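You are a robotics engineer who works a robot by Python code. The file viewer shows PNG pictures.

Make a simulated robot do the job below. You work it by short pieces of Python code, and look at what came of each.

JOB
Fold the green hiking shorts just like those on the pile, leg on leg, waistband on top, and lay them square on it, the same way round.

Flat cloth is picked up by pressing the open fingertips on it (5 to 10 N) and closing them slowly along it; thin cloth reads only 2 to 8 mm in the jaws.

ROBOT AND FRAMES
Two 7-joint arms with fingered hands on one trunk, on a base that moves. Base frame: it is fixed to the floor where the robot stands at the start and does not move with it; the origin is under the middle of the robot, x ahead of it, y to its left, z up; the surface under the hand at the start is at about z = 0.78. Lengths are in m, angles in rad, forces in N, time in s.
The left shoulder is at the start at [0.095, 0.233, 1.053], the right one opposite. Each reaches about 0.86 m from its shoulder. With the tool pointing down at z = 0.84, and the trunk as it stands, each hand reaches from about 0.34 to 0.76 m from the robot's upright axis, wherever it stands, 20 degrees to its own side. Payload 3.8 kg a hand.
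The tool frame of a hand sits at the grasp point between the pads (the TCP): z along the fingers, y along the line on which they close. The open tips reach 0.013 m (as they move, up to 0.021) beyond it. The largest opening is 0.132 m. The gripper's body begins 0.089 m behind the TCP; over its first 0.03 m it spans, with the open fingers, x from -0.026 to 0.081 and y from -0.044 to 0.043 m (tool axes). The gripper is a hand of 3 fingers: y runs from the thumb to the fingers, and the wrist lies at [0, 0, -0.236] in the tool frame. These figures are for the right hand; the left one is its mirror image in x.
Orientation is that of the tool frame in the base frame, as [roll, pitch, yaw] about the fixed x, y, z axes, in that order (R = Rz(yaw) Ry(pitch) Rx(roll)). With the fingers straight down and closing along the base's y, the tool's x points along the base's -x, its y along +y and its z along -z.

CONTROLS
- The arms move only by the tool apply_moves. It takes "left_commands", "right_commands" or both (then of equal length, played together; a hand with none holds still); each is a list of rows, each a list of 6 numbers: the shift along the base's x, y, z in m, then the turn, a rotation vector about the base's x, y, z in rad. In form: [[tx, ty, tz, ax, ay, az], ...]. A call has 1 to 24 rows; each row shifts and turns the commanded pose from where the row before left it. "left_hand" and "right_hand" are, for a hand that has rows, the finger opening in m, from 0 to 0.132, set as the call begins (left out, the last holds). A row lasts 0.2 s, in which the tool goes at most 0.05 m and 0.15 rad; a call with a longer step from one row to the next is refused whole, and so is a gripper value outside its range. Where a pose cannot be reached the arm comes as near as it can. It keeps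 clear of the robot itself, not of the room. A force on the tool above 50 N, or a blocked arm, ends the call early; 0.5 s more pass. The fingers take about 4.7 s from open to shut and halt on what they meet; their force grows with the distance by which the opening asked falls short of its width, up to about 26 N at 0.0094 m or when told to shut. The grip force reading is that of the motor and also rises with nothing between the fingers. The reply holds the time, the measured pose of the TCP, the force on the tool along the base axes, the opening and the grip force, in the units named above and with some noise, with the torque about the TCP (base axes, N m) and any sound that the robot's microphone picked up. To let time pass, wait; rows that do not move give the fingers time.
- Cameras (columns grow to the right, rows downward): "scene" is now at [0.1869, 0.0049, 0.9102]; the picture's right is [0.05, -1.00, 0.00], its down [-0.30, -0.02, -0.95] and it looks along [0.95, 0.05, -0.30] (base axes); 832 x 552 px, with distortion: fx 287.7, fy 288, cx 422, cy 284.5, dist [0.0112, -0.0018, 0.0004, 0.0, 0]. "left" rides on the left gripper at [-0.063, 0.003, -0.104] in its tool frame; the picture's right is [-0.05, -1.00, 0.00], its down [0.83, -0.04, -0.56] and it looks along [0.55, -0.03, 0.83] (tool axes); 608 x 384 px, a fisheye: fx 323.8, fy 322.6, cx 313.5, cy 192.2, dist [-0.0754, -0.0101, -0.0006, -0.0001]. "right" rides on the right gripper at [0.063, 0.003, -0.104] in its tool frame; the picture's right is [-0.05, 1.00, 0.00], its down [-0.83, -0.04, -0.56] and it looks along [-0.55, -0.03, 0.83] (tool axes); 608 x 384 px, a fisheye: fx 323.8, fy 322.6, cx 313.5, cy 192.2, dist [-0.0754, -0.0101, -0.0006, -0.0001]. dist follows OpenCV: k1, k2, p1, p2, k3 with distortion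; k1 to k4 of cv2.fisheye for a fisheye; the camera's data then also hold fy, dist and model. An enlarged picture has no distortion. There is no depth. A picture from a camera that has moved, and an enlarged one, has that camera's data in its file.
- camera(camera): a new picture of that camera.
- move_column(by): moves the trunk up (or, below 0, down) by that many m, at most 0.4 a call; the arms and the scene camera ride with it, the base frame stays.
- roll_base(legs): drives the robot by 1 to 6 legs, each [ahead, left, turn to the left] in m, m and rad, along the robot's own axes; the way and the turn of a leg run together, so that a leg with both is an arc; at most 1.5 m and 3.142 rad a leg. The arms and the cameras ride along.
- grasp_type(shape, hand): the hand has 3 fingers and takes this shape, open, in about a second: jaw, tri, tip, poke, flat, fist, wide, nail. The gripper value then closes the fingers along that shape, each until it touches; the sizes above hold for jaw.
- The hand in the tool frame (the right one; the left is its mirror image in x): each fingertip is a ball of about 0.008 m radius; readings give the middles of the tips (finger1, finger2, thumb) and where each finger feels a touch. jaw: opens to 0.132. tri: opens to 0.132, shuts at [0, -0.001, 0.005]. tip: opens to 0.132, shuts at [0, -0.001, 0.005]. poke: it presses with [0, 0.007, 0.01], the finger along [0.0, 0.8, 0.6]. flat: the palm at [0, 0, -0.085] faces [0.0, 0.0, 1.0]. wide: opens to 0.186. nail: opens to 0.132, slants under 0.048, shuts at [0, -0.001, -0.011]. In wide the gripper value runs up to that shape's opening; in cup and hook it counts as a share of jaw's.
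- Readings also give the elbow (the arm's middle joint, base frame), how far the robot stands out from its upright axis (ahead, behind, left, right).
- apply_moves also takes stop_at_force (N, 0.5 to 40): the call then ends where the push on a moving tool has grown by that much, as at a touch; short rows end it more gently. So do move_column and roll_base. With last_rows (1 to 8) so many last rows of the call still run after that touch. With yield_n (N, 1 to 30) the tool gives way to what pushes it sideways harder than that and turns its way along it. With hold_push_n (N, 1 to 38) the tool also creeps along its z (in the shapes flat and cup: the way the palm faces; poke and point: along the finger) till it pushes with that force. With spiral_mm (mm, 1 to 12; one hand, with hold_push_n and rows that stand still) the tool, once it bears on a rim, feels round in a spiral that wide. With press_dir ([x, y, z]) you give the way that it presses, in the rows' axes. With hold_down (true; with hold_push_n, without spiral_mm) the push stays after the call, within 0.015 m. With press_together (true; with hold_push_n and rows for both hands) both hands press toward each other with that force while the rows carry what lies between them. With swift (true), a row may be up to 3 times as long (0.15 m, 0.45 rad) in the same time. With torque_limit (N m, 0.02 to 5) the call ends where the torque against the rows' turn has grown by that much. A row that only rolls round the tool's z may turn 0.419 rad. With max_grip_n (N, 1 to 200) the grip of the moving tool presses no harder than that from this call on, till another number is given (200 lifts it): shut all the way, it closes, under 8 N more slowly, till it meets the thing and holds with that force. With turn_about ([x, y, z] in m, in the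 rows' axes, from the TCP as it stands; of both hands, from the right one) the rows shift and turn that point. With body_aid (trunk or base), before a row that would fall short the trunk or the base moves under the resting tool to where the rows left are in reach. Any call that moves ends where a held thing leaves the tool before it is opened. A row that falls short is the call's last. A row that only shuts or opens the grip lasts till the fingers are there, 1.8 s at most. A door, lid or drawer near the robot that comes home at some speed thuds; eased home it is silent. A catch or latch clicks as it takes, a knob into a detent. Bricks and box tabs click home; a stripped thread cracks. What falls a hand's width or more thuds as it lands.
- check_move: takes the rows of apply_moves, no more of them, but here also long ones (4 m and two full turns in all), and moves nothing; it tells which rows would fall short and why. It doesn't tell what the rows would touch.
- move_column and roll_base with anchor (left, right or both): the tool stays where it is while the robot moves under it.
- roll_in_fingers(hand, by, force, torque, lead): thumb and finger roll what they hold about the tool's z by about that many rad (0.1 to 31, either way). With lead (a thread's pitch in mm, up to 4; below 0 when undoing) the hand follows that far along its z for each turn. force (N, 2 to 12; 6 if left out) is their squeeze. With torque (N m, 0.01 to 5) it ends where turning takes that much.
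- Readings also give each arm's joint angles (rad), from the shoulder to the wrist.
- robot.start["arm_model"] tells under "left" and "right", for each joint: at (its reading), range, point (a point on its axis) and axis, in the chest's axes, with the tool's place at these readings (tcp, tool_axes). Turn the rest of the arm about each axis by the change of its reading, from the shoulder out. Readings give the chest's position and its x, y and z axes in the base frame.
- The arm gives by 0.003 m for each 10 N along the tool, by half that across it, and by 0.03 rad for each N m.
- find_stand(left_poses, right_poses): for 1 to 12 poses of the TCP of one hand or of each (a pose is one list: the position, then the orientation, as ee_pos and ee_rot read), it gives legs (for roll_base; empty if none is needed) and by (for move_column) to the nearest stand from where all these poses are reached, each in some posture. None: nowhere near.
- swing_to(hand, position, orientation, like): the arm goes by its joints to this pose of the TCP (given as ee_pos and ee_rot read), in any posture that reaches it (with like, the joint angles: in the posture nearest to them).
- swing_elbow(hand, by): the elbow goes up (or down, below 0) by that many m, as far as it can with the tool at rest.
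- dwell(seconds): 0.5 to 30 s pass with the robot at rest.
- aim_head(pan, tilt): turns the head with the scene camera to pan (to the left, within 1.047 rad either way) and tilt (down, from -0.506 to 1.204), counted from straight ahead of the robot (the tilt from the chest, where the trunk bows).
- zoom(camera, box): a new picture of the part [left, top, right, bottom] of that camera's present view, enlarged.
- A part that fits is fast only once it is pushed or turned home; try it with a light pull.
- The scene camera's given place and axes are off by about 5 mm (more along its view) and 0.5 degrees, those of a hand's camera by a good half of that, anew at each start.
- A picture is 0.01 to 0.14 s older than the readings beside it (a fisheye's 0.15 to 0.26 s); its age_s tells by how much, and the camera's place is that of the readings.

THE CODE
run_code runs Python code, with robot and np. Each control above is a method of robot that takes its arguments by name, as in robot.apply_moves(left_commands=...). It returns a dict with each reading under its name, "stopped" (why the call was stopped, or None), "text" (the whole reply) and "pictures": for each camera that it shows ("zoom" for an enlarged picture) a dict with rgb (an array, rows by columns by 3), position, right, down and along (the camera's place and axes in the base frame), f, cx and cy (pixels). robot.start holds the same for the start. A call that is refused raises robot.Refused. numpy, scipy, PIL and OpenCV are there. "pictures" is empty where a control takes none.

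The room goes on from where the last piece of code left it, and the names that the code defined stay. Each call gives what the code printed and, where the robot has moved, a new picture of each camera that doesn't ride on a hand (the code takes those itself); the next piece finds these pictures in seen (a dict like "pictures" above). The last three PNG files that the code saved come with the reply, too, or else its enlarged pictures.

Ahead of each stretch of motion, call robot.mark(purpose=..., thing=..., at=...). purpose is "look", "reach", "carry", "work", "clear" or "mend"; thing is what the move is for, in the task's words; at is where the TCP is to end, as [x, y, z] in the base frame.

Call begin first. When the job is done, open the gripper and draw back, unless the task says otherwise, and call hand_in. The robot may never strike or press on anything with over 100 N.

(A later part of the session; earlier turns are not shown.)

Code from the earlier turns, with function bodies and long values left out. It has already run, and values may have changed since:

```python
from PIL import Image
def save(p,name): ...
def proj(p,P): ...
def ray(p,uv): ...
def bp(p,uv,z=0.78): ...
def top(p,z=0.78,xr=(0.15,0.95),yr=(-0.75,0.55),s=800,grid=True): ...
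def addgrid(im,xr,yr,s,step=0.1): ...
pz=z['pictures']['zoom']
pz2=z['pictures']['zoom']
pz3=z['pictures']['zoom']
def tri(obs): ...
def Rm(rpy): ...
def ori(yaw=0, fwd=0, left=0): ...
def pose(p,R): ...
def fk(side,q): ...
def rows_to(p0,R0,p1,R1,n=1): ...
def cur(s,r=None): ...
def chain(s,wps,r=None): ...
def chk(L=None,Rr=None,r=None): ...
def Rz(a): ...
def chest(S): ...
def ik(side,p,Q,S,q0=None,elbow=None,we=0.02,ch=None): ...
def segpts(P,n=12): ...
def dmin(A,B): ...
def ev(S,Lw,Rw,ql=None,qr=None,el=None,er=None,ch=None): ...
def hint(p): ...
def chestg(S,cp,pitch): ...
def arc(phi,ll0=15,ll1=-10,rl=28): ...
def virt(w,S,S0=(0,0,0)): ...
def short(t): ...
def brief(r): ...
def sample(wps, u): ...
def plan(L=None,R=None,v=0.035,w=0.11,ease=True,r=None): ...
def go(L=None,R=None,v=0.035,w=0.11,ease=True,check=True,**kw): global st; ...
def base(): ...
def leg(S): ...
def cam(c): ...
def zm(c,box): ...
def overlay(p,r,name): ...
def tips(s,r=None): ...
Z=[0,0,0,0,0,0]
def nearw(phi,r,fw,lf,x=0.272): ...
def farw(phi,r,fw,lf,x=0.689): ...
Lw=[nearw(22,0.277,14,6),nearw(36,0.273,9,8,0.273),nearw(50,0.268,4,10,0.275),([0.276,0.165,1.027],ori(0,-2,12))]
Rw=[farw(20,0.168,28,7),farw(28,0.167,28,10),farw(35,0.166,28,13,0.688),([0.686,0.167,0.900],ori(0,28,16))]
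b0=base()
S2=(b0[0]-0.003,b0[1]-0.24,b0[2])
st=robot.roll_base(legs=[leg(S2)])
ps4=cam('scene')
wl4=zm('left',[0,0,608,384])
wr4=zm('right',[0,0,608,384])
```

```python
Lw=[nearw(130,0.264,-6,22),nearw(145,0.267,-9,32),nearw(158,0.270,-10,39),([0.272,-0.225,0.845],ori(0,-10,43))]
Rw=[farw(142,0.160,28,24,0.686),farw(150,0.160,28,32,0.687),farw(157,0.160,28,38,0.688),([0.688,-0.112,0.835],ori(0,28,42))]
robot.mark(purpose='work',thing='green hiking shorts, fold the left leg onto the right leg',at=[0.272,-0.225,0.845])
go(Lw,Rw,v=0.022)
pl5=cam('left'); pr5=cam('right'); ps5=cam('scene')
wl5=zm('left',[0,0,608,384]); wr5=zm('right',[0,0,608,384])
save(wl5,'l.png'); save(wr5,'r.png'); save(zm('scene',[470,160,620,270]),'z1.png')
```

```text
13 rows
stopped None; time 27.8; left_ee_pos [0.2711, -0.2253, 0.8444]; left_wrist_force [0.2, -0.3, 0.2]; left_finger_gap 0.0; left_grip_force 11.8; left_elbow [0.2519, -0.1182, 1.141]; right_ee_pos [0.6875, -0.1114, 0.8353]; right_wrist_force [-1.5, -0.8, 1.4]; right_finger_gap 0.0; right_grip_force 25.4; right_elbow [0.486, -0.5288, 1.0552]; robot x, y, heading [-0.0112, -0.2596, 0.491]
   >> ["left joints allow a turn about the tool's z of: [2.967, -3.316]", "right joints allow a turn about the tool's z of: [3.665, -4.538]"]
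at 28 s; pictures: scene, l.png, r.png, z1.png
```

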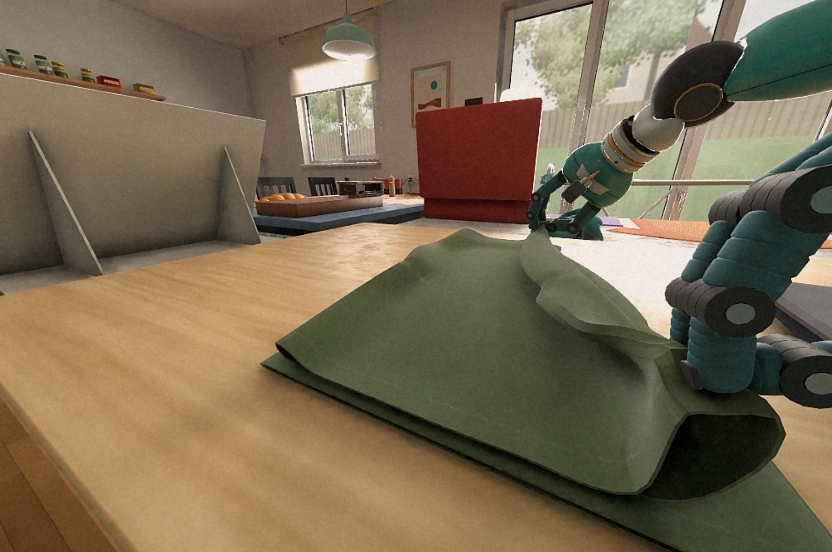

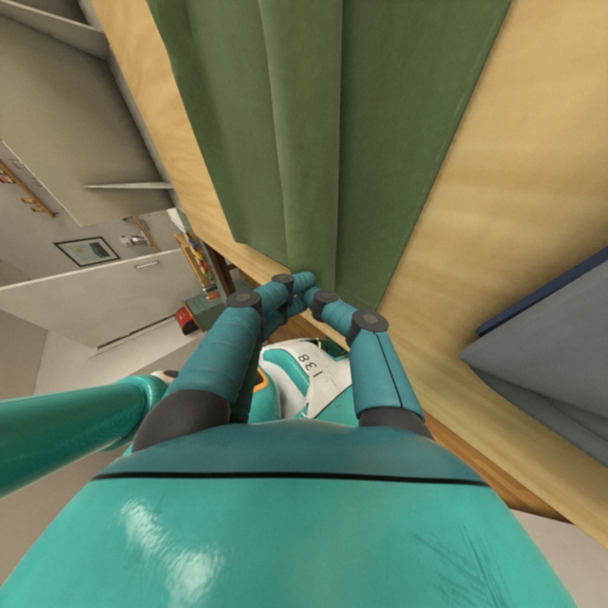

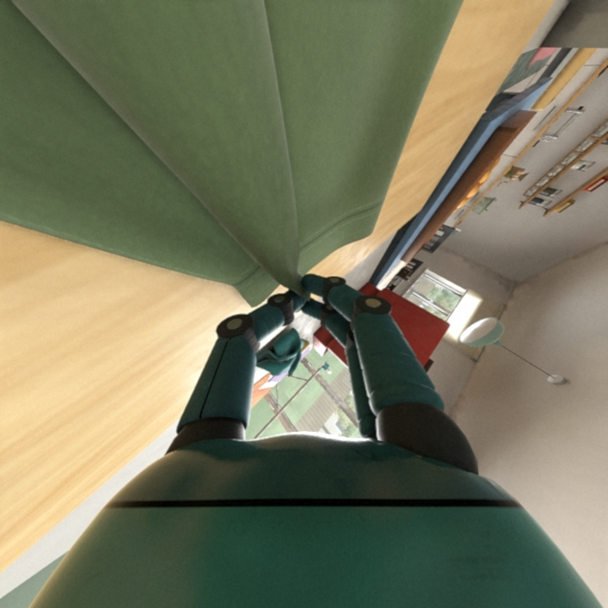

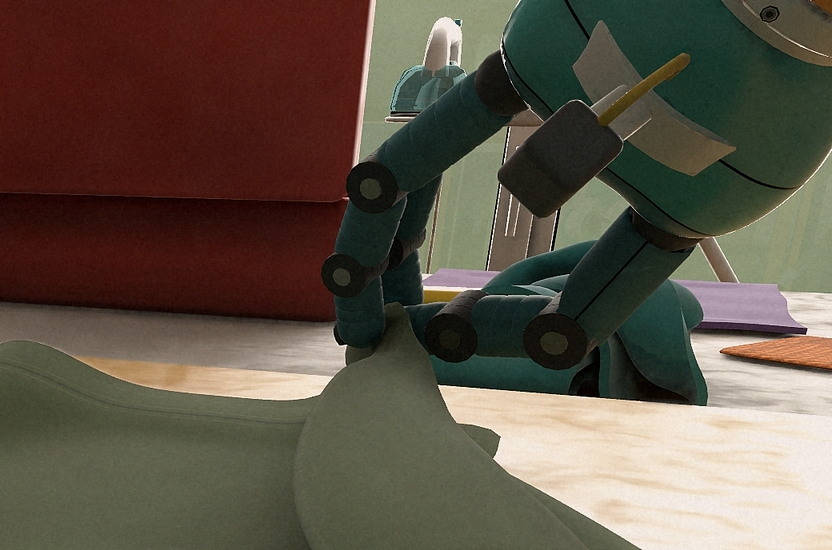

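```python
robot.mark(purpose='work',thing='green hiking shorts, fold the left leg onto the right leg',at=[0.270,-0.243,0.818])
go([([0.269,-0.243,0.817],ori(0,-10,46))],[([0.691,-0.126,0.821],ori(0,28,46))],v=0.012)
ps6=cam('scene'); wl6=zm('left',[0,0,608,384]); wr6=zm('right',[0,0,608,384])
print('lower inner',bp(ps6,[(261,364)],0.789))
save(wl6,'l.png'); save(wr6,'r.png'); save(zm('scene',[470,190,720,390]),'z1.png')
```

```text
4 rows
stopped None; time 29.5; left_ee_pos [0.2699, -0.2423, 0.8179]; left_wrist_force [0.8, 0.1, 0.4]; left_finger_gap 0.0; left_grip_force 12.1; left_elbow [0.245, -0.1509, 1.112]; right_ee_pos [0.6908, -0.1267, 0.8202]; right_wrist_force [-1.9, -0.8, 1.6]; right_finger_gap 0.0; right_grip_force 26.1; right_elbow [0.4791, -0.5471, 1.0459]; robot x, y, heading [-0.0112, -0.2596, 0.491]
   >> ["left joints allow a turn about the tool's z of: [2.967, -3.316]", "right joints allow a turn about the tool's z of: [2.094, -5.061]"]
lower inner [[0.246  0.0063 0.789 ]]
at 30 s; pictures: scene, l.png, r.png, z1.png
```

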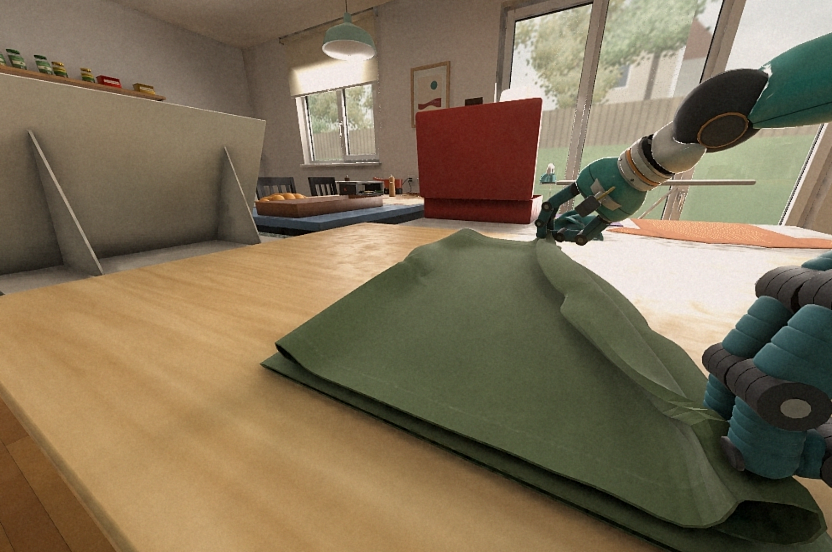

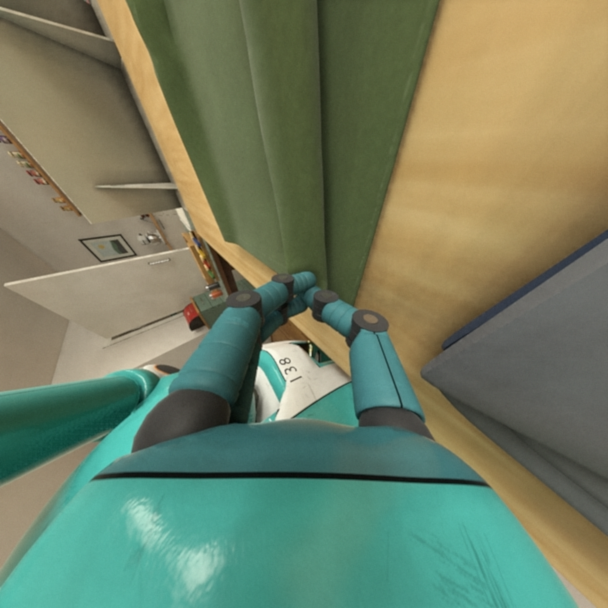

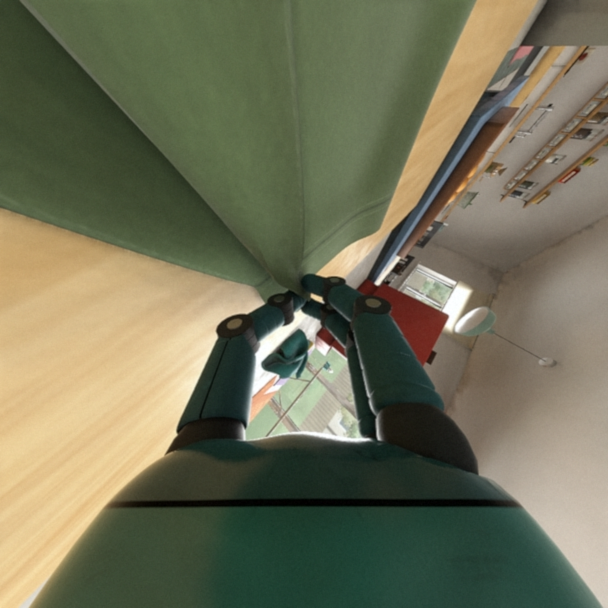

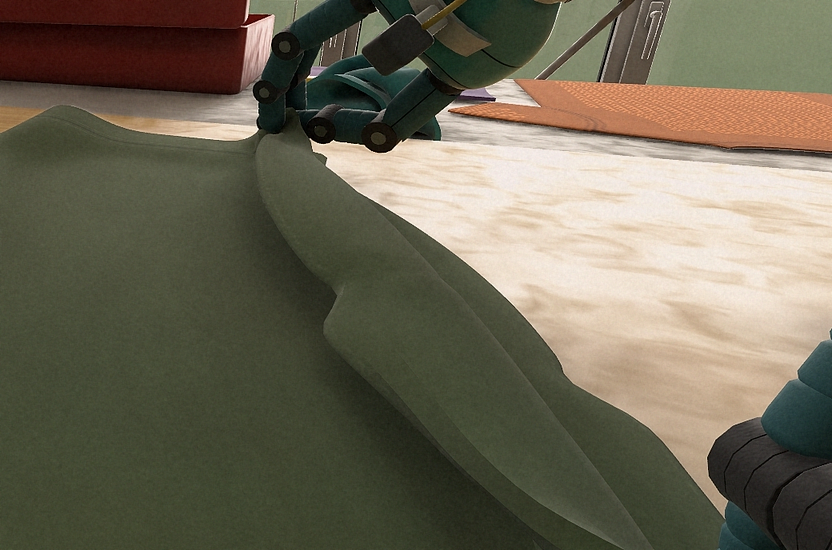

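```python
robot.mark(purpose='clear',thing='green hiking shorts',at=[0.27,-0.285,0.86])
go([([0.269,-0.245,0.823],ori(0,-10,32))],[([0.691,-0.128,0.826],ori(0,28,34))],w=0.05,left_hand=0.03,right_hand=0.03,ease=False)
go([([0.269,-0.275,0.826],ori(0,-10,24)),([0.272,-0.288,0.86],ori(0,-8,20))],[([0.691,-0.165,0.828],ori(0,28,28)),([0.685,-0.185,0.862],ori(0,26,22))],v=0.012)
ps7=cam('scene'); wl7=zm('left',[0,0,608,384]); wr7=zm('right',[0,0,608,384])
save(wl7,'l.png'); save(wr7,'r.png'); save(zm('scene',[470,190,720,390]),'z1.png')
```

```text
5 rows
stopped None; time 31.1; left_ee_pos [0.2689, -0.2452, 0.823]; left_wrist_force [0.2, -0.1, 0.1]; left_finger_gap 0.0306; left_grip_force 0.1; left_elbow [0.261, -0.0969, 1.1339]; right_ee_pos [0.6913, -0.1279, 0.8269]; right_wrist_force [-0.5, -0.7, 1.4]; right_finger_gap 0.031; right_grip_force 0.0; right_elbow [0.488, -0.5221, 1.0671]; robot x, y, heading [-0.0112, -0.2596, 0.491]
   >> ["left joints allow a turn about the tool's z of: [2.967, -3.316]", "right joints allow a turn about the tool's z of: [2.967, -4.014]"]
8 rows
stopped None; time 33.3; left_ee_pos [0.2721, -0.2884, 0.86]; left_wrist_force [-0.2, -0.1, -0.2]; left_finger_gap 0.0306; left_grip_force 0.1; left_elbow [0.257, -0.084, 1.1591]; right_ee_pos [0.6852, -0.1849, 0.8614]; right_wrist_force [-0.4, -0.3, 0.9]; right_finger_gap 0.031; right_grip_force 0.0; right_elbow [0.4759, -0.542, 1.0972]; robot x, y, heading [-0.0112, -0.2596, 0.491]
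   >> ["left joints allow a turn about the tool's z of: [2.967, -3.316]", "right joints allow a turn about the tool's z of: [2.967, -2.967]"]
at 33 s; pictures: scene, l.png, r.png, z1.png
```

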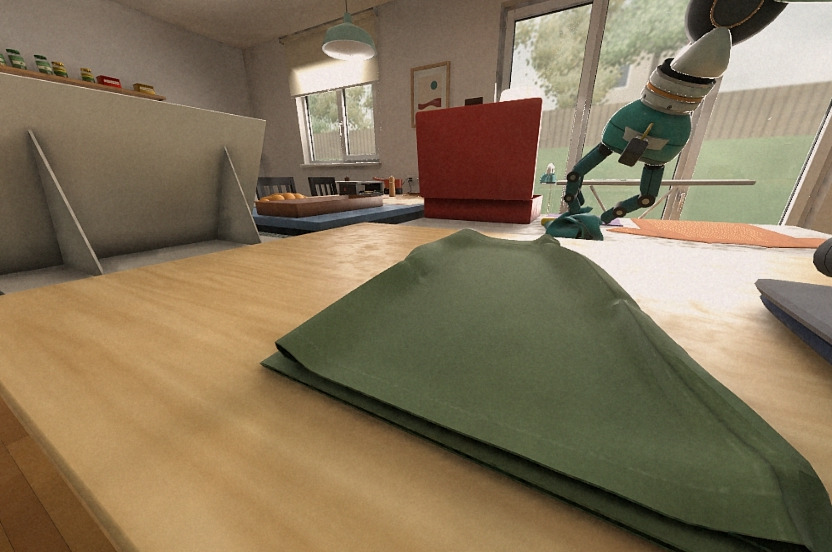

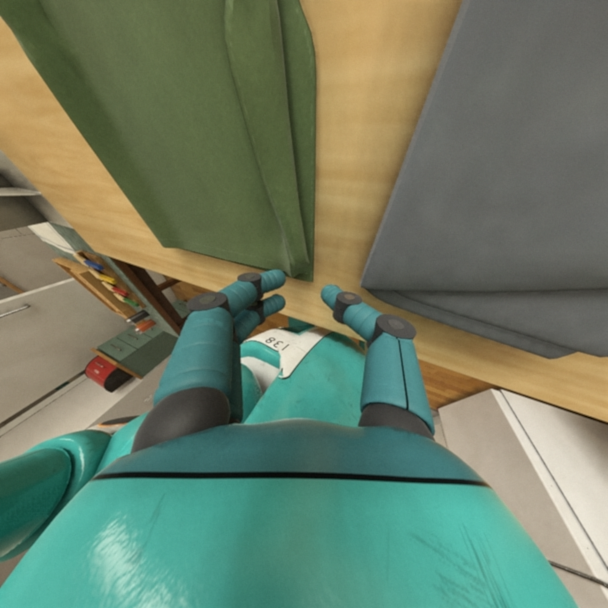

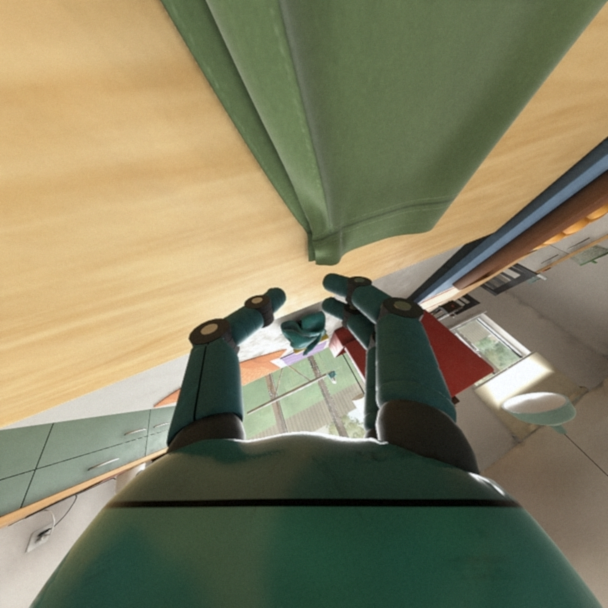

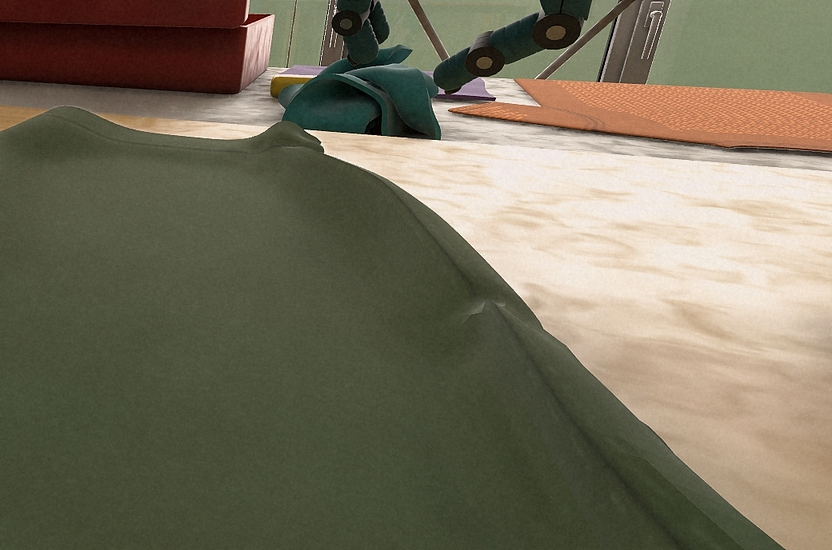

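```python
robot.mark(purpose='reach',thing='green hiking shorts, middle of the leg-on-leg strip',at=[0.479,0.0,0.93])
go([([0.34,-0.15,0.92],ori(35,-4,10)),([0.479,0.0,0.94],ori(90))],[([0.62,-0.195,0.91],ori(35,16,12)),([0.479,-0.205,0.94],ori(90))],left_hand=0.09,right_hand=0.09)
ps8=cam('scene'); pl8=cam('left'); pr8=cam('right'); wl8=zm('left',[0,0,608,384]); wr8=zm('right',[0,0,608,384])
Image.fromarray(np.hstack([pl8['rgb'],pr8['rgb']]).astype(np.uint8)).save('z1.png')
Image.fromarray(top(wl8,z=0.797,xr=(0.15,0.8),yr=(-0.45,0.2),s=1300)).save('z2.png')
Image.fromarray(top(wr8,z=0.797,xr=(0.15,0.8),yr=(-0.45,0.2),s=1300)).save('z3.png')
```

```text
17 rows
stopped None; time 37.1; left_ee_pos [0.4792, 0.0012, 0.9397]; left_wrist_force [-0.3, -0.1, 0.1]; left_finger_gap 0.0875; left_grip_force 0.1; left_elbow [0.214, 0.1399, 1.1899]; right_ee_pos [0.4794, -0.2054, 0.9409]; right_wrist_force [0.3, 0.0, -0.1]; right_finger_gap 0.0871; right_grip_force 0.1; right_elbow [0.478, -0.5029, 1.1469]; robot x, y, heading [-0.0112, -0.2596, 0.491]
   >> ["left joints allow a turn about the tool's z of: [3.665, -2.793]", "right joints allow a turn about the tool's z of: [4.538, -1.571]"]
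at 37 s; pictures: scene, z1.png, z2.png, z3.png
```

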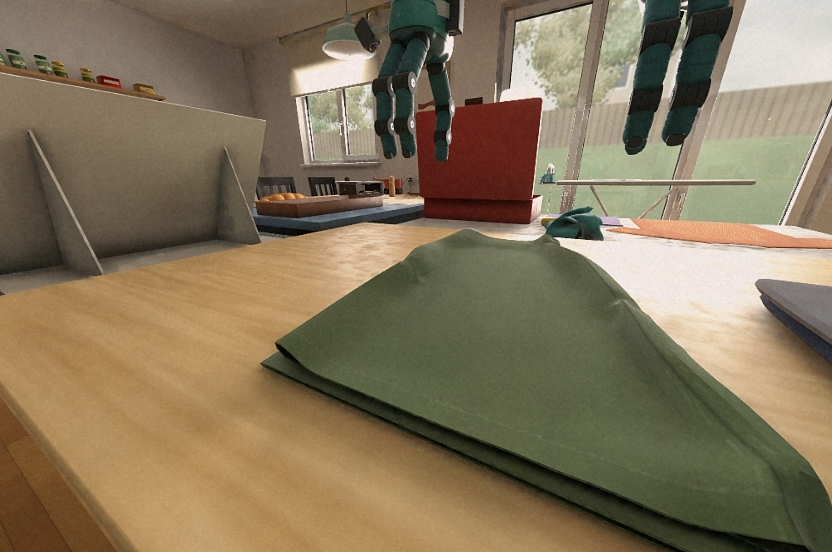

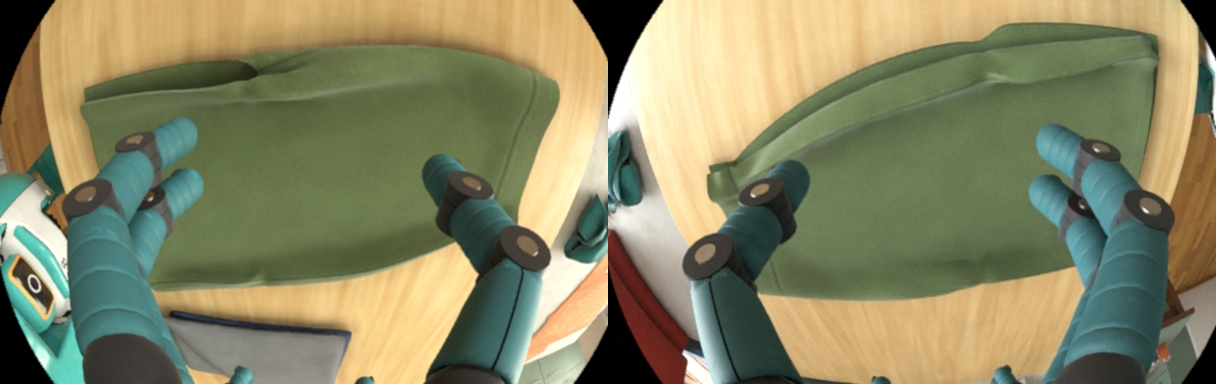

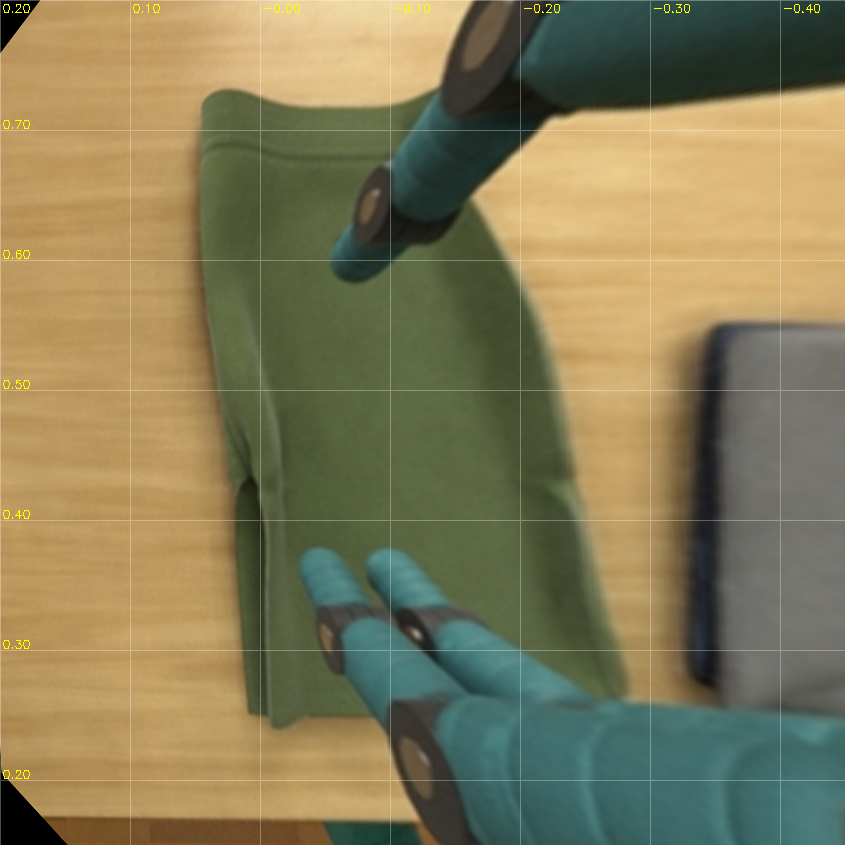

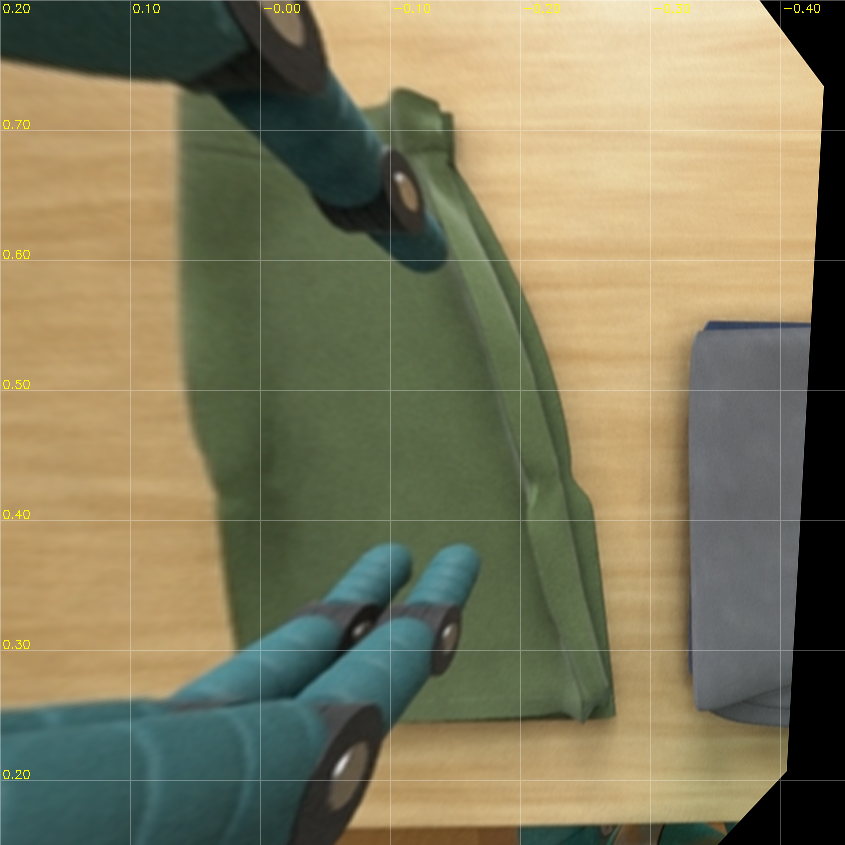

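```python
save(zm('scene',[560,250,832,552]),'z1.png')
zr=zm('right',[380,0,608,150]); save(zr,'z2.png')
zl=zm('left',[150,285,400,384]); save(zl,'z3.png')
print('bump',tri([(pr8,(997-608,80)),(ps8,(621,300)),(pl8,(262,275))]))
print('lower notch',tri([(pr8,(985-608,40)),(ps4,(648,324))]))
print('hem lower outer',bp(pr8,[(1158-608,36)],0.791))
```

```text
bump (array([ 0.4273, -0.2099,  0.8105]), [0.0047, 0.0007, 0.0047])
lower notch (array([ 0.4293, -0.2362,  0.7924]), [0.0037, 0.0037])
hem lower outer [[ 0.2419 -0.2732  0.791 ]]
at 37 s; pictures: z1.png, z2.png, z3.png
```

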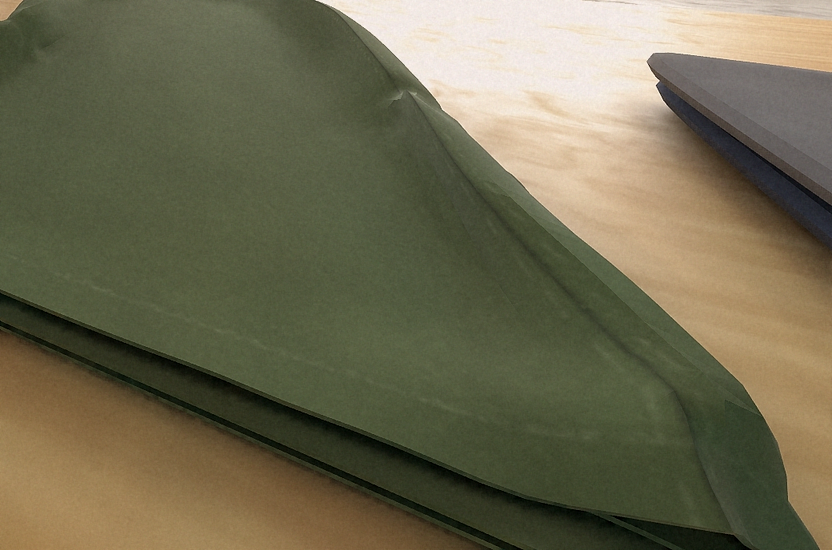

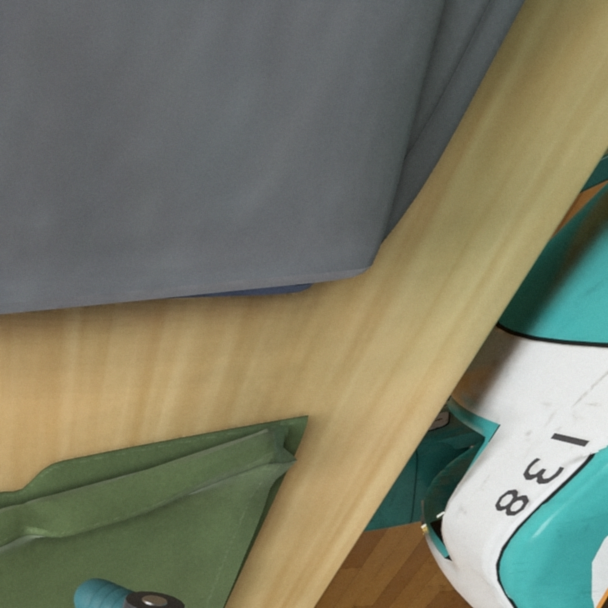

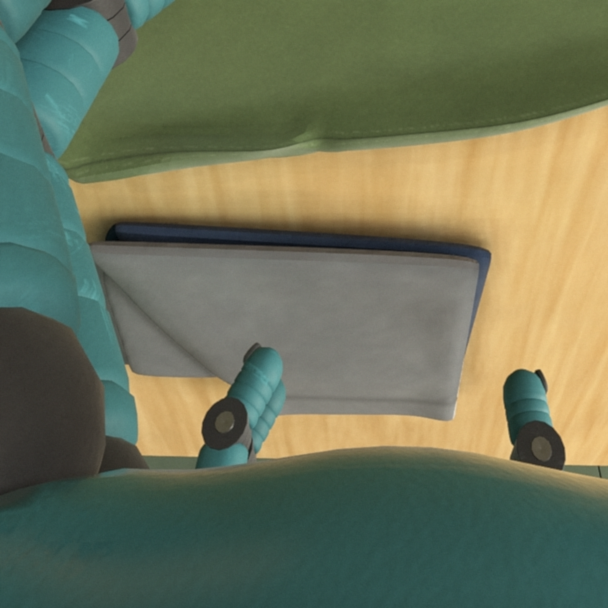

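```python
print('grey lower hem corner',tri([(pz,(778,284)),(wl7,(548,358))]))
print('grey upper hem corner',tri([(pz,(739,265)),(zl,(130,370))]))
print('waist near corner',tri([(pz,(577,209)),(zl,(283,413))]))
print('waist far corner',tri([(pz,(320,168)),(zl,(452,419)),(pz3,(157,570))]))
print('fold far',tri([(pz,(32,213)),(zl,(478,260)),(pz3,(396,560))]))
print('fold near',tri([(pz,(517,340)),(zl,(92,245)),(pz3,(152,45)),(zr,(370,266))]))
print('navy hem',tri([(pz,(755,317)),(pz2,(736,317))]), bp(pz,[(755,317)],0.788))
Image.fromarray(top(zl,z=0.811,xr=(0.15,0.65),yr=(-0.7,-0.2),s=1500)).save('z1.png')
Image.fromarray(top(pz,z=0.811,xr=(0.15,0.65),yr=(-0.7,-0.2),s=1500)).save('z2.png')
```

```text
grey lower hem corner (array([ 0.2375, -0.5139,  0.8055]), [0.0031, 0.0031])
grey upper hem corner (array([ 0.2563, -0.5268,  0.8087]), [0.0033, 0.0033])
waist near corner (array([ 0.377 , -0.6549,  0.7976]), [0.0004, 0.0004])
waist far corner (array([ 0.5435, -0.6017,  0.8111]), [0.0023, 0.0059, 0.0059])
fold far (array([ 0.5417, -0.3351,  0.8114]), [0.001, 0.0016, 0.0021])
fold near (array([ 0.2689, -0.3301,  0.8117]), [0.0006, 0.0038, 0.0048, 0.0027])
navy hem (array([ 0.1636, -0.0618,  0.9014]), [0.0, 0.0]) [[ 0.2427 -0.5091  0.788 ]]
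at 37 s; pictures: z1.png, z2.png
```

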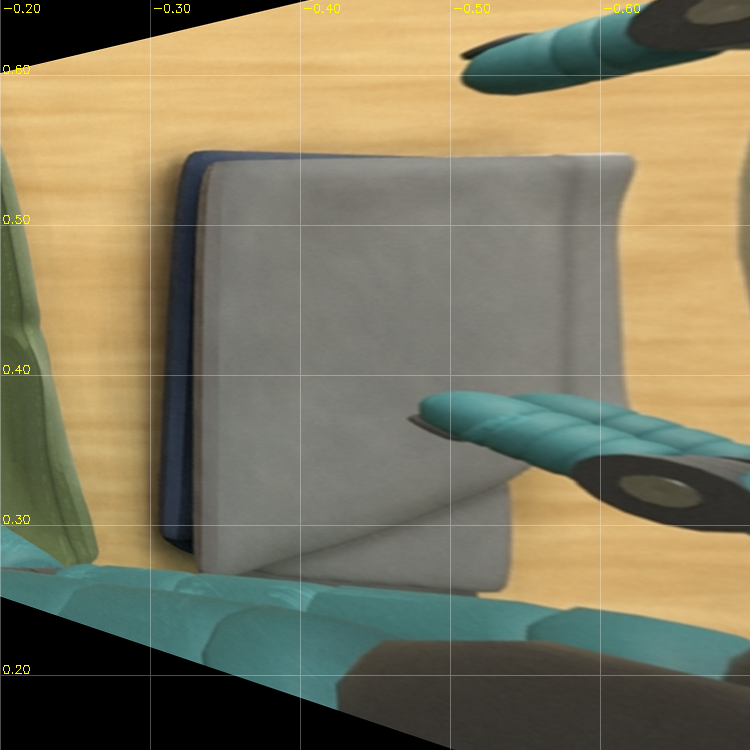

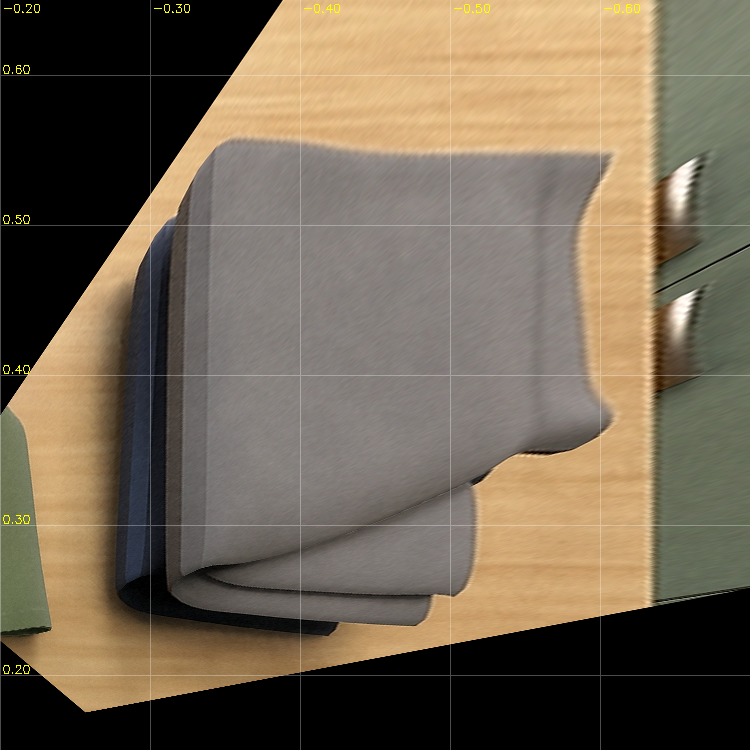

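```python
XF=0.445
robot.mark(purpose='reach',thing='green hiking shorts, cross-fold line',at=[XF,-0.205,0.803])
go([([XF,-0.018,0.84],ori(90)),([XF,-0.023,0.822],ori(90))],[([XF,-0.172,0.84],ori(90)),([XF,-0.172,0.815],ori(90))],v=0.03)
go([([XF,-0.024,0.816],ori(90)),([XF,-0.024,0.810],ori(90))],[([XF,-0.185,0.811],ori(90)),([XF,-0.205,0.809],ori(90))],v=0.009)
st=robot.apply_moves(left_commands=[Z]*8,right_commands=[Z]*8,hold_push_n=8); brief(st)
print(st.get('left_touch'),st.get('right_touch'),st['left_torque'],st['right_torque'])
print(tips('left'));print(tips('right'))
pl9=cam('left'); pr9=cam('right')
Image.fromarray(np.hstack([pl9['rgb'],pr9['rgb']]).astype(np.uint8)).save('z1.png')
```

```text
6 rows
stopped None; time 38.8; left_ee_pos [0.444, -0.0229, 0.8222]; left_wrist_force [-0.1, -0.1, 0.1]; left_finger_gap 0.0875; left_grip_force 0.2; left_elbow [0.2217, 0.1539, 1.153]; right_ee_pos [0.4447, -0.1719, 0.8151]; right_wrist_force [0.1, 0.2, 0.0]; right_finger_gap 0.0871; right_grip_force 0.0; right_elbow [0.498, -0.461, 1.1]; robot x, y, heading [-0.0112, -0.2596, 0.491]
   >> ["left joints allow a turn about the tool's z of: [3.84, -2.793]", "right joints allow a turn about the tool's z of: [4.363, -1.571]"]
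5 rows
stopped None; time 40.2; left_ee_pos [0.4451, -0.0247, 0.8091]; left_wrist_force [-0.4, -0.2, -0.1]; left_finger_gap 0.0875; left_grip_force 0.0; left_elbow [0.226, 0.1519, 1.1462]; right_ee_pos [0.4452, -0.2059, 0.8088]; right_wrist_force [0.2, 0.4, -0.2]; right_finger_gap 0.0871; right_grip_force 0.1; right_elbow [0.491, -0.4979, 1.0988]; robot x, y, heading [-0.0112, -0.2596, 0.491]
   >> ["left joints allow a turn about the tool's z of: [3.84, -2.618]", "right joints allow a turn about the tool's z of: [4.363, -1.571]"]
stopped None; time 42.3; left_ee_pos [0.4454, -0.0253, 0.7984]; left_wrist_force [-0.7, -0.3, 7.9]; left_finger_gap 0.09; left_grip_force 0.1; left_elbow [0.2289, 0.1511, 1.139]; right_ee_pos [0.446, -0.2053, 0.7982]; right_wrist_force [1.1, -0.9, 7.6]; right_finger_gap 0.0893; right_grip_force 0.1; right_elbow [0.492, -0.496, 1.0929]; robot x, y, heading [-0.0112, -0.2596, 0.491]
   >> ["left joints allow a turn about the tool's z of: [3.84, -2.618]", "right joints allow a turn about the tool's z of: [4.189, -1.571]"]
None None [-0.05, 0.27, 0.07] [-0.02, 0.08, 0.06]
[[ 0.3905 -0.0134  0.794 ]
 [ 0.3918 -0.0377  0.7938]
 [ 0.4994 -0.0255  0.794 ]]
[[ 0.3934 -0.2173  0.7939]
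 [ 0.3928 -0.1934  0.7939]
 [ 0.5001 -0.2053  0.7937]]
at 42 s; pictures: scene, z1.png
```

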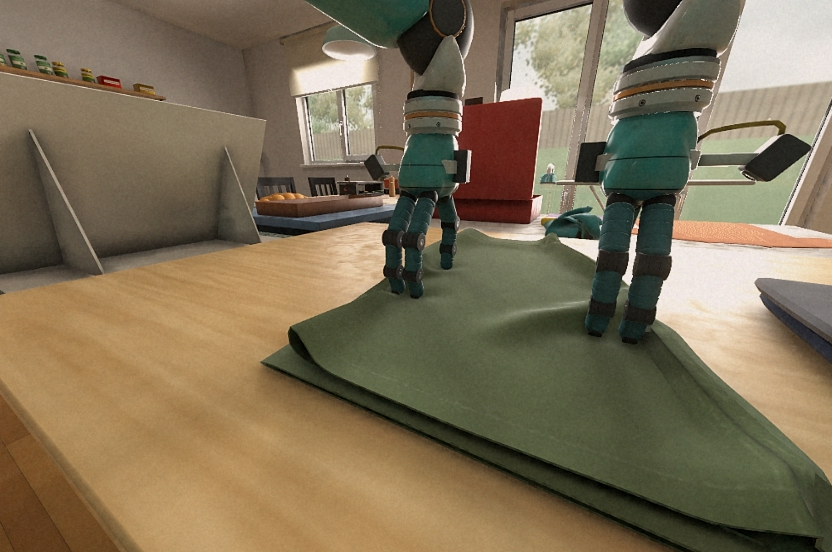

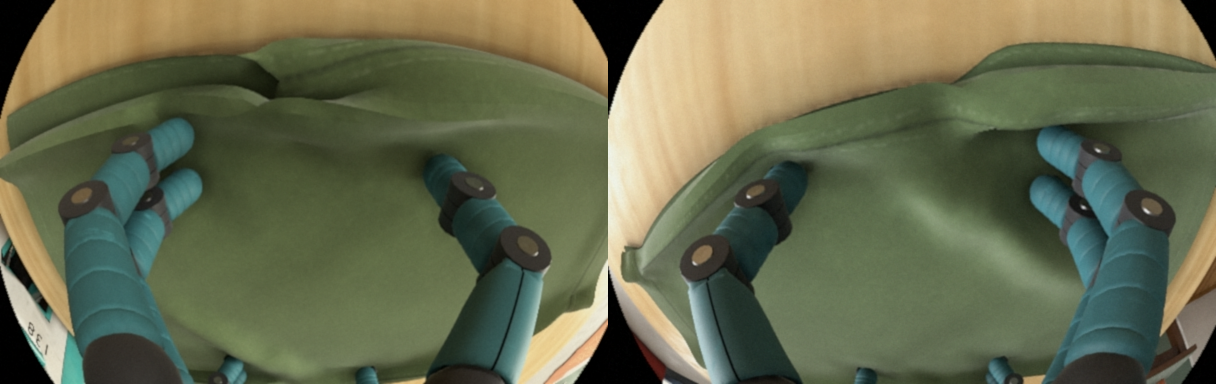

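```python
robot.mark(purpose='work',thing='green hiking shorts, pinch all layers at the cross fold',at=[XF,-0.205,0.799])
st=robot.apply_moves(left_commands=[Z]*21,right_commands=[Z]*21,left_hand=0,right_hand=0,hold_push_n=8); brief(st)
print(st.get('left_touch'),st.get('right_touch'),st['left_fingertips'],st['right_fingertips'])
pl10=cam('left'); pr10=cam('right')
Image.fromarray(np.hstack([pl10['rgb'],pr10['rgb']]).astype(np.uint8)).save('z1.png')
save(zm('left',[130,0,480,230]),'z2.png'); save(zm('right',[130,0,480,230]),'z3.png')
```

```text
stopped None; time 50.3; left_ee_pos [0.4452, -0.0253, 0.7983]; left_wrist_force [0.4, -0.9, 8.1]; left_finger_gap 0.0155; left_grip_force 25.8; left_elbow [0.228, 0.1519, 1.1389]; right_ee_pos [0.4445, -0.205, 0.7976]; right_wrist_force [-1.8, -0.1, 7.7]; right_finger_gap 0.0158; right_grip_force 26.5; right_elbow [0.493, -0.4961, 1.0921]; robot x, y, heading [-0.0112, -0.2596, 0.491]
   >> ["left joints allow a turn about the tool's z of: [3.84, -2.618]", "right joints allow a turn about the tool's z of: [4.189, -1.571]"]
None None [[-0.0116, 0.0073, 0.0033], [0.0124, 0.0065, 0.0038], [-0.0003, -0.0137, 0.0011]] [[0.0116, 0.0083, 0.0028], [-0.012, 0.007, 0.0029], [-0.0002, -0.0142, 0.0006]]
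at 50 s; pictures: scene, z1.png, z2.png, z3.png
```

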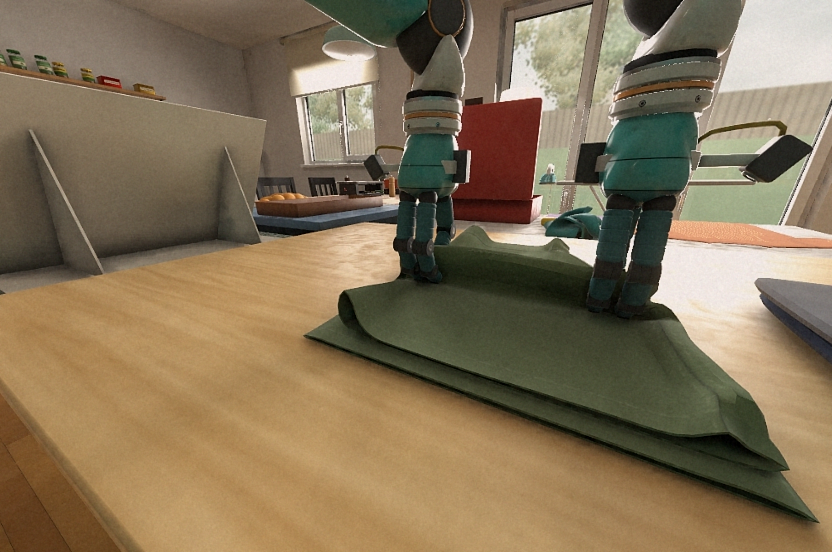

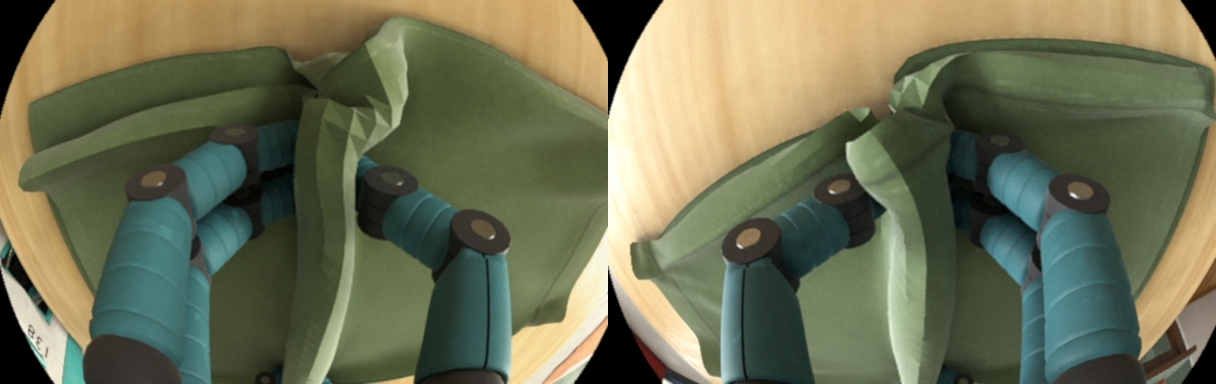

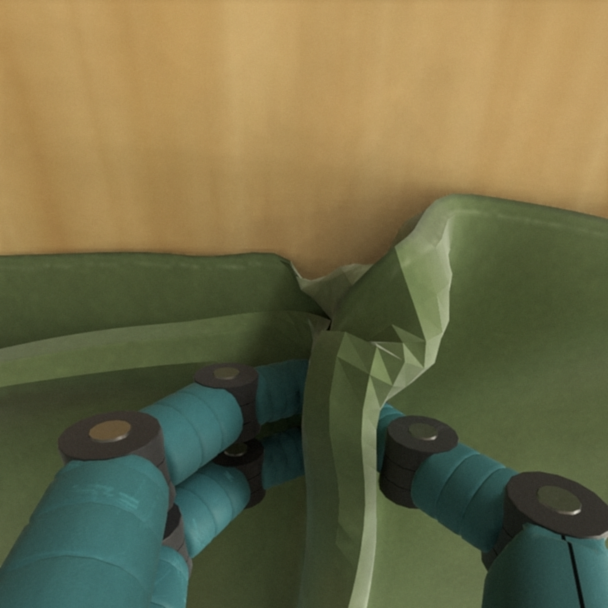

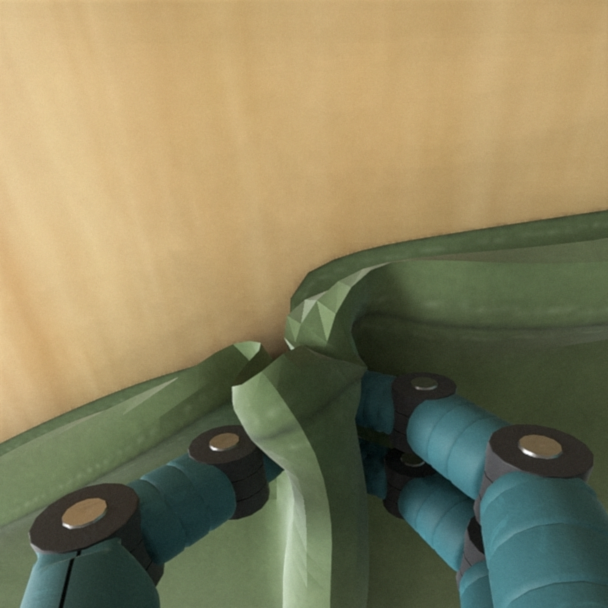

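```python
XL,XR=0.480,0.300
def lay(y,z,lean,dx=0): return ([XL+dx,y,z],ori(0,0,-lean)),([XR+dx,y,z],ori(0,0,-lean))
path=[lay(-0.60,1.06,25),lay(-0.53,0.985,35),lay(-0.45,0.905,45),lay(-0.367,0.833,52),lay(-0.30,0.85,50)]
upL=([XF,-0.025,1.07],ori(90)); upR=([XF,-0.205,1.07],ori(90))
b0=base()
for S3 in [(-0.02,-0.26,-30),(-0.02,-0.20,-30),(-0.03,-0.20,-40),(-0.03,-0.14,-40),(-0.02,-0.26,-20),(-0.02,-0.32,-20),(-0.03,-0.26,-40)]:
    print(S3,short(chk([upL]+[virt(w[0],S3,b0) for w in path],[upR]+[virt(w[1],S3,b0) for w in path],st))[:330])
```

```text
(-0.02, -0.26, -30) ok
(-0.02, -0.2, -30) ok
(-0.03, -0.2, -40) ok
(-0.03, -0.14, -40) ok
(-0.02, -0.26, -20) ok
(-0.02, -0.32, -20) ok
(-0.03, -0.26, -40) ok
at 50 s; pictures: scene
```

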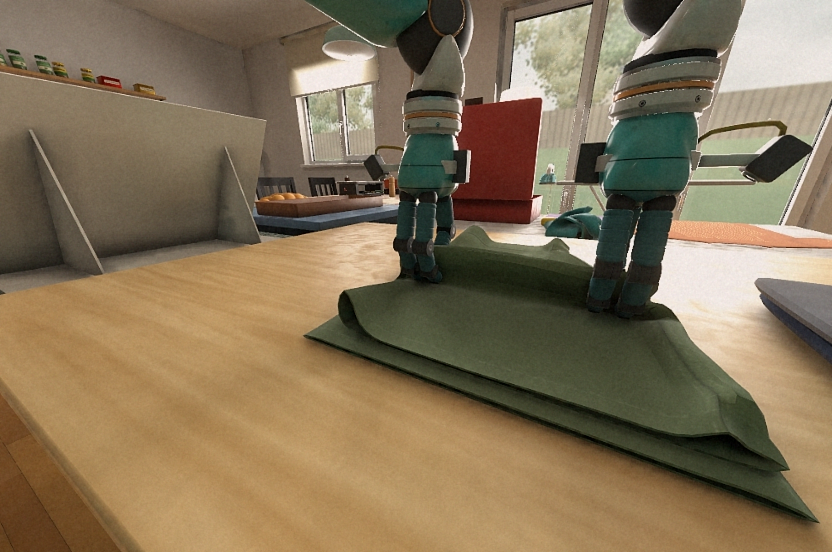

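```python
robot.mark(purpose='carry',thing='green hiking shorts',at=[XF,-0.205,1.07])
rows=[[0,0,d,0,0,0] for d in [0.004,0.008,0.012,0.016]+[0.02]*11+[0.012]]
print(robot.check_move(left_commands=rows,right_commands=rows)['text'].split('\n')[0])
st=robot.apply_moves(left_commands=rows,right_commands=rows); brief(st)
ps11=cam('scene'); wl11=zm('left',[0,0,608,384]); wr11=zm('right',[0,0,608,384])
Image.fromarray(np.hstack([wl11['rgb'],wr11['rgb']]).astype(np.uint8)).save('z1.png')
```

```text
every row is in reach
stopped None; time 53.9; left_ee_pos [0.4449, -0.0244, 1.0664]; left_wrist_force [-0.2, -0.9, -1.3]; left_finger_gap 0.0112; left_grip_force 26.0; left_elbow [0.189, 0.118, 1.2461]; right_ee_pos [0.4453, -0.2055, 1.066]; right_wrist_force [0.0, 0.8, -1.3]; right_finger_gap 0.0137; right_grip_force 25.7; right_elbow [0.4621, -0.486, 1.196]; robot x, y, heading [-0.0112, -0.2596, 0.491]
   >> ["left joints allow a turn about the tool's z of: [3.665, -2.618]", "right joints allow a turn about the tool's z of: [4.538, -1.571]"]
at 56 s; pictures: scene, z1.png
```

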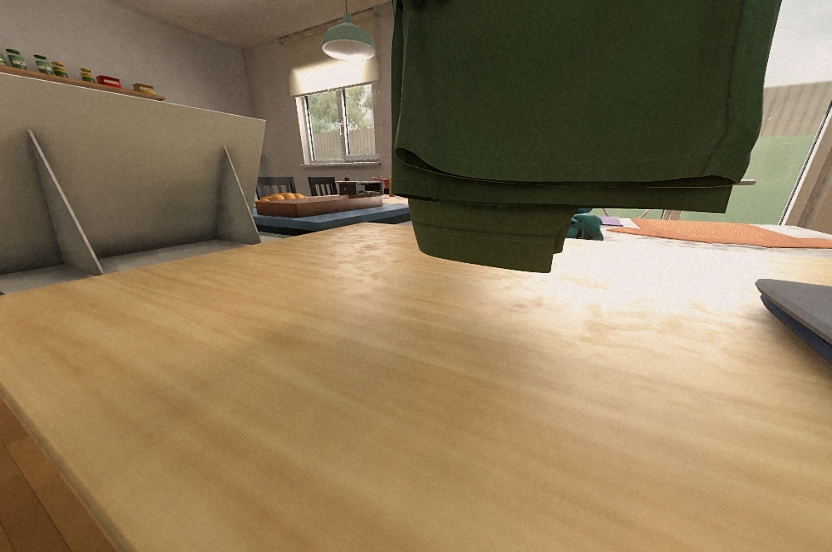

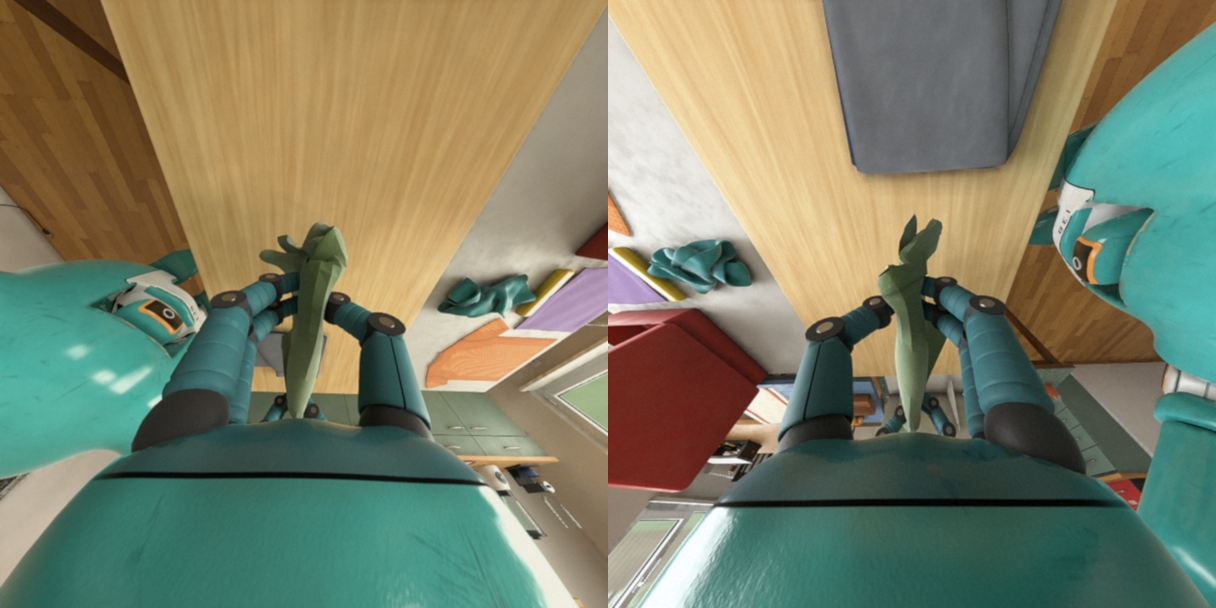

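```python
def onx(p,uv,x):
    d=ray(p,uv); return p['position']+d*((x-p['position'][0])/d[:,0])[:,None]
print('waist',onx(ps11,[(550,272),(420,250),(480,265)],0.45))
print('hems',onx(ps11,[(392,192),(725,212),(395,150),(745,180),(520,182)],0.435))
save(zm('scene',[370,60,600,290]),'z1.png'); save(zm('left',[170,0,430,200]),'z2.png'); save(zm('right',[200,0,430,200]),'z3.png')
```

```text
waist [[ 0.45   -0.1515  0.8207]
 [ 0.45   -0.0057  0.8267]
 [ 0.45   -0.0807  0.8182]]
hems [[ 0.435   0.0218  0.8932]
 [ 0.435  -0.2567  0.8845]
 [ 0.435   0.0162  0.9357]
 [ 0.435  -0.2609  0.9054]
 [ 0.435  -0.1162  0.9041]]
at 57 s; pictures: z1.png, z2.png, z3.png
```

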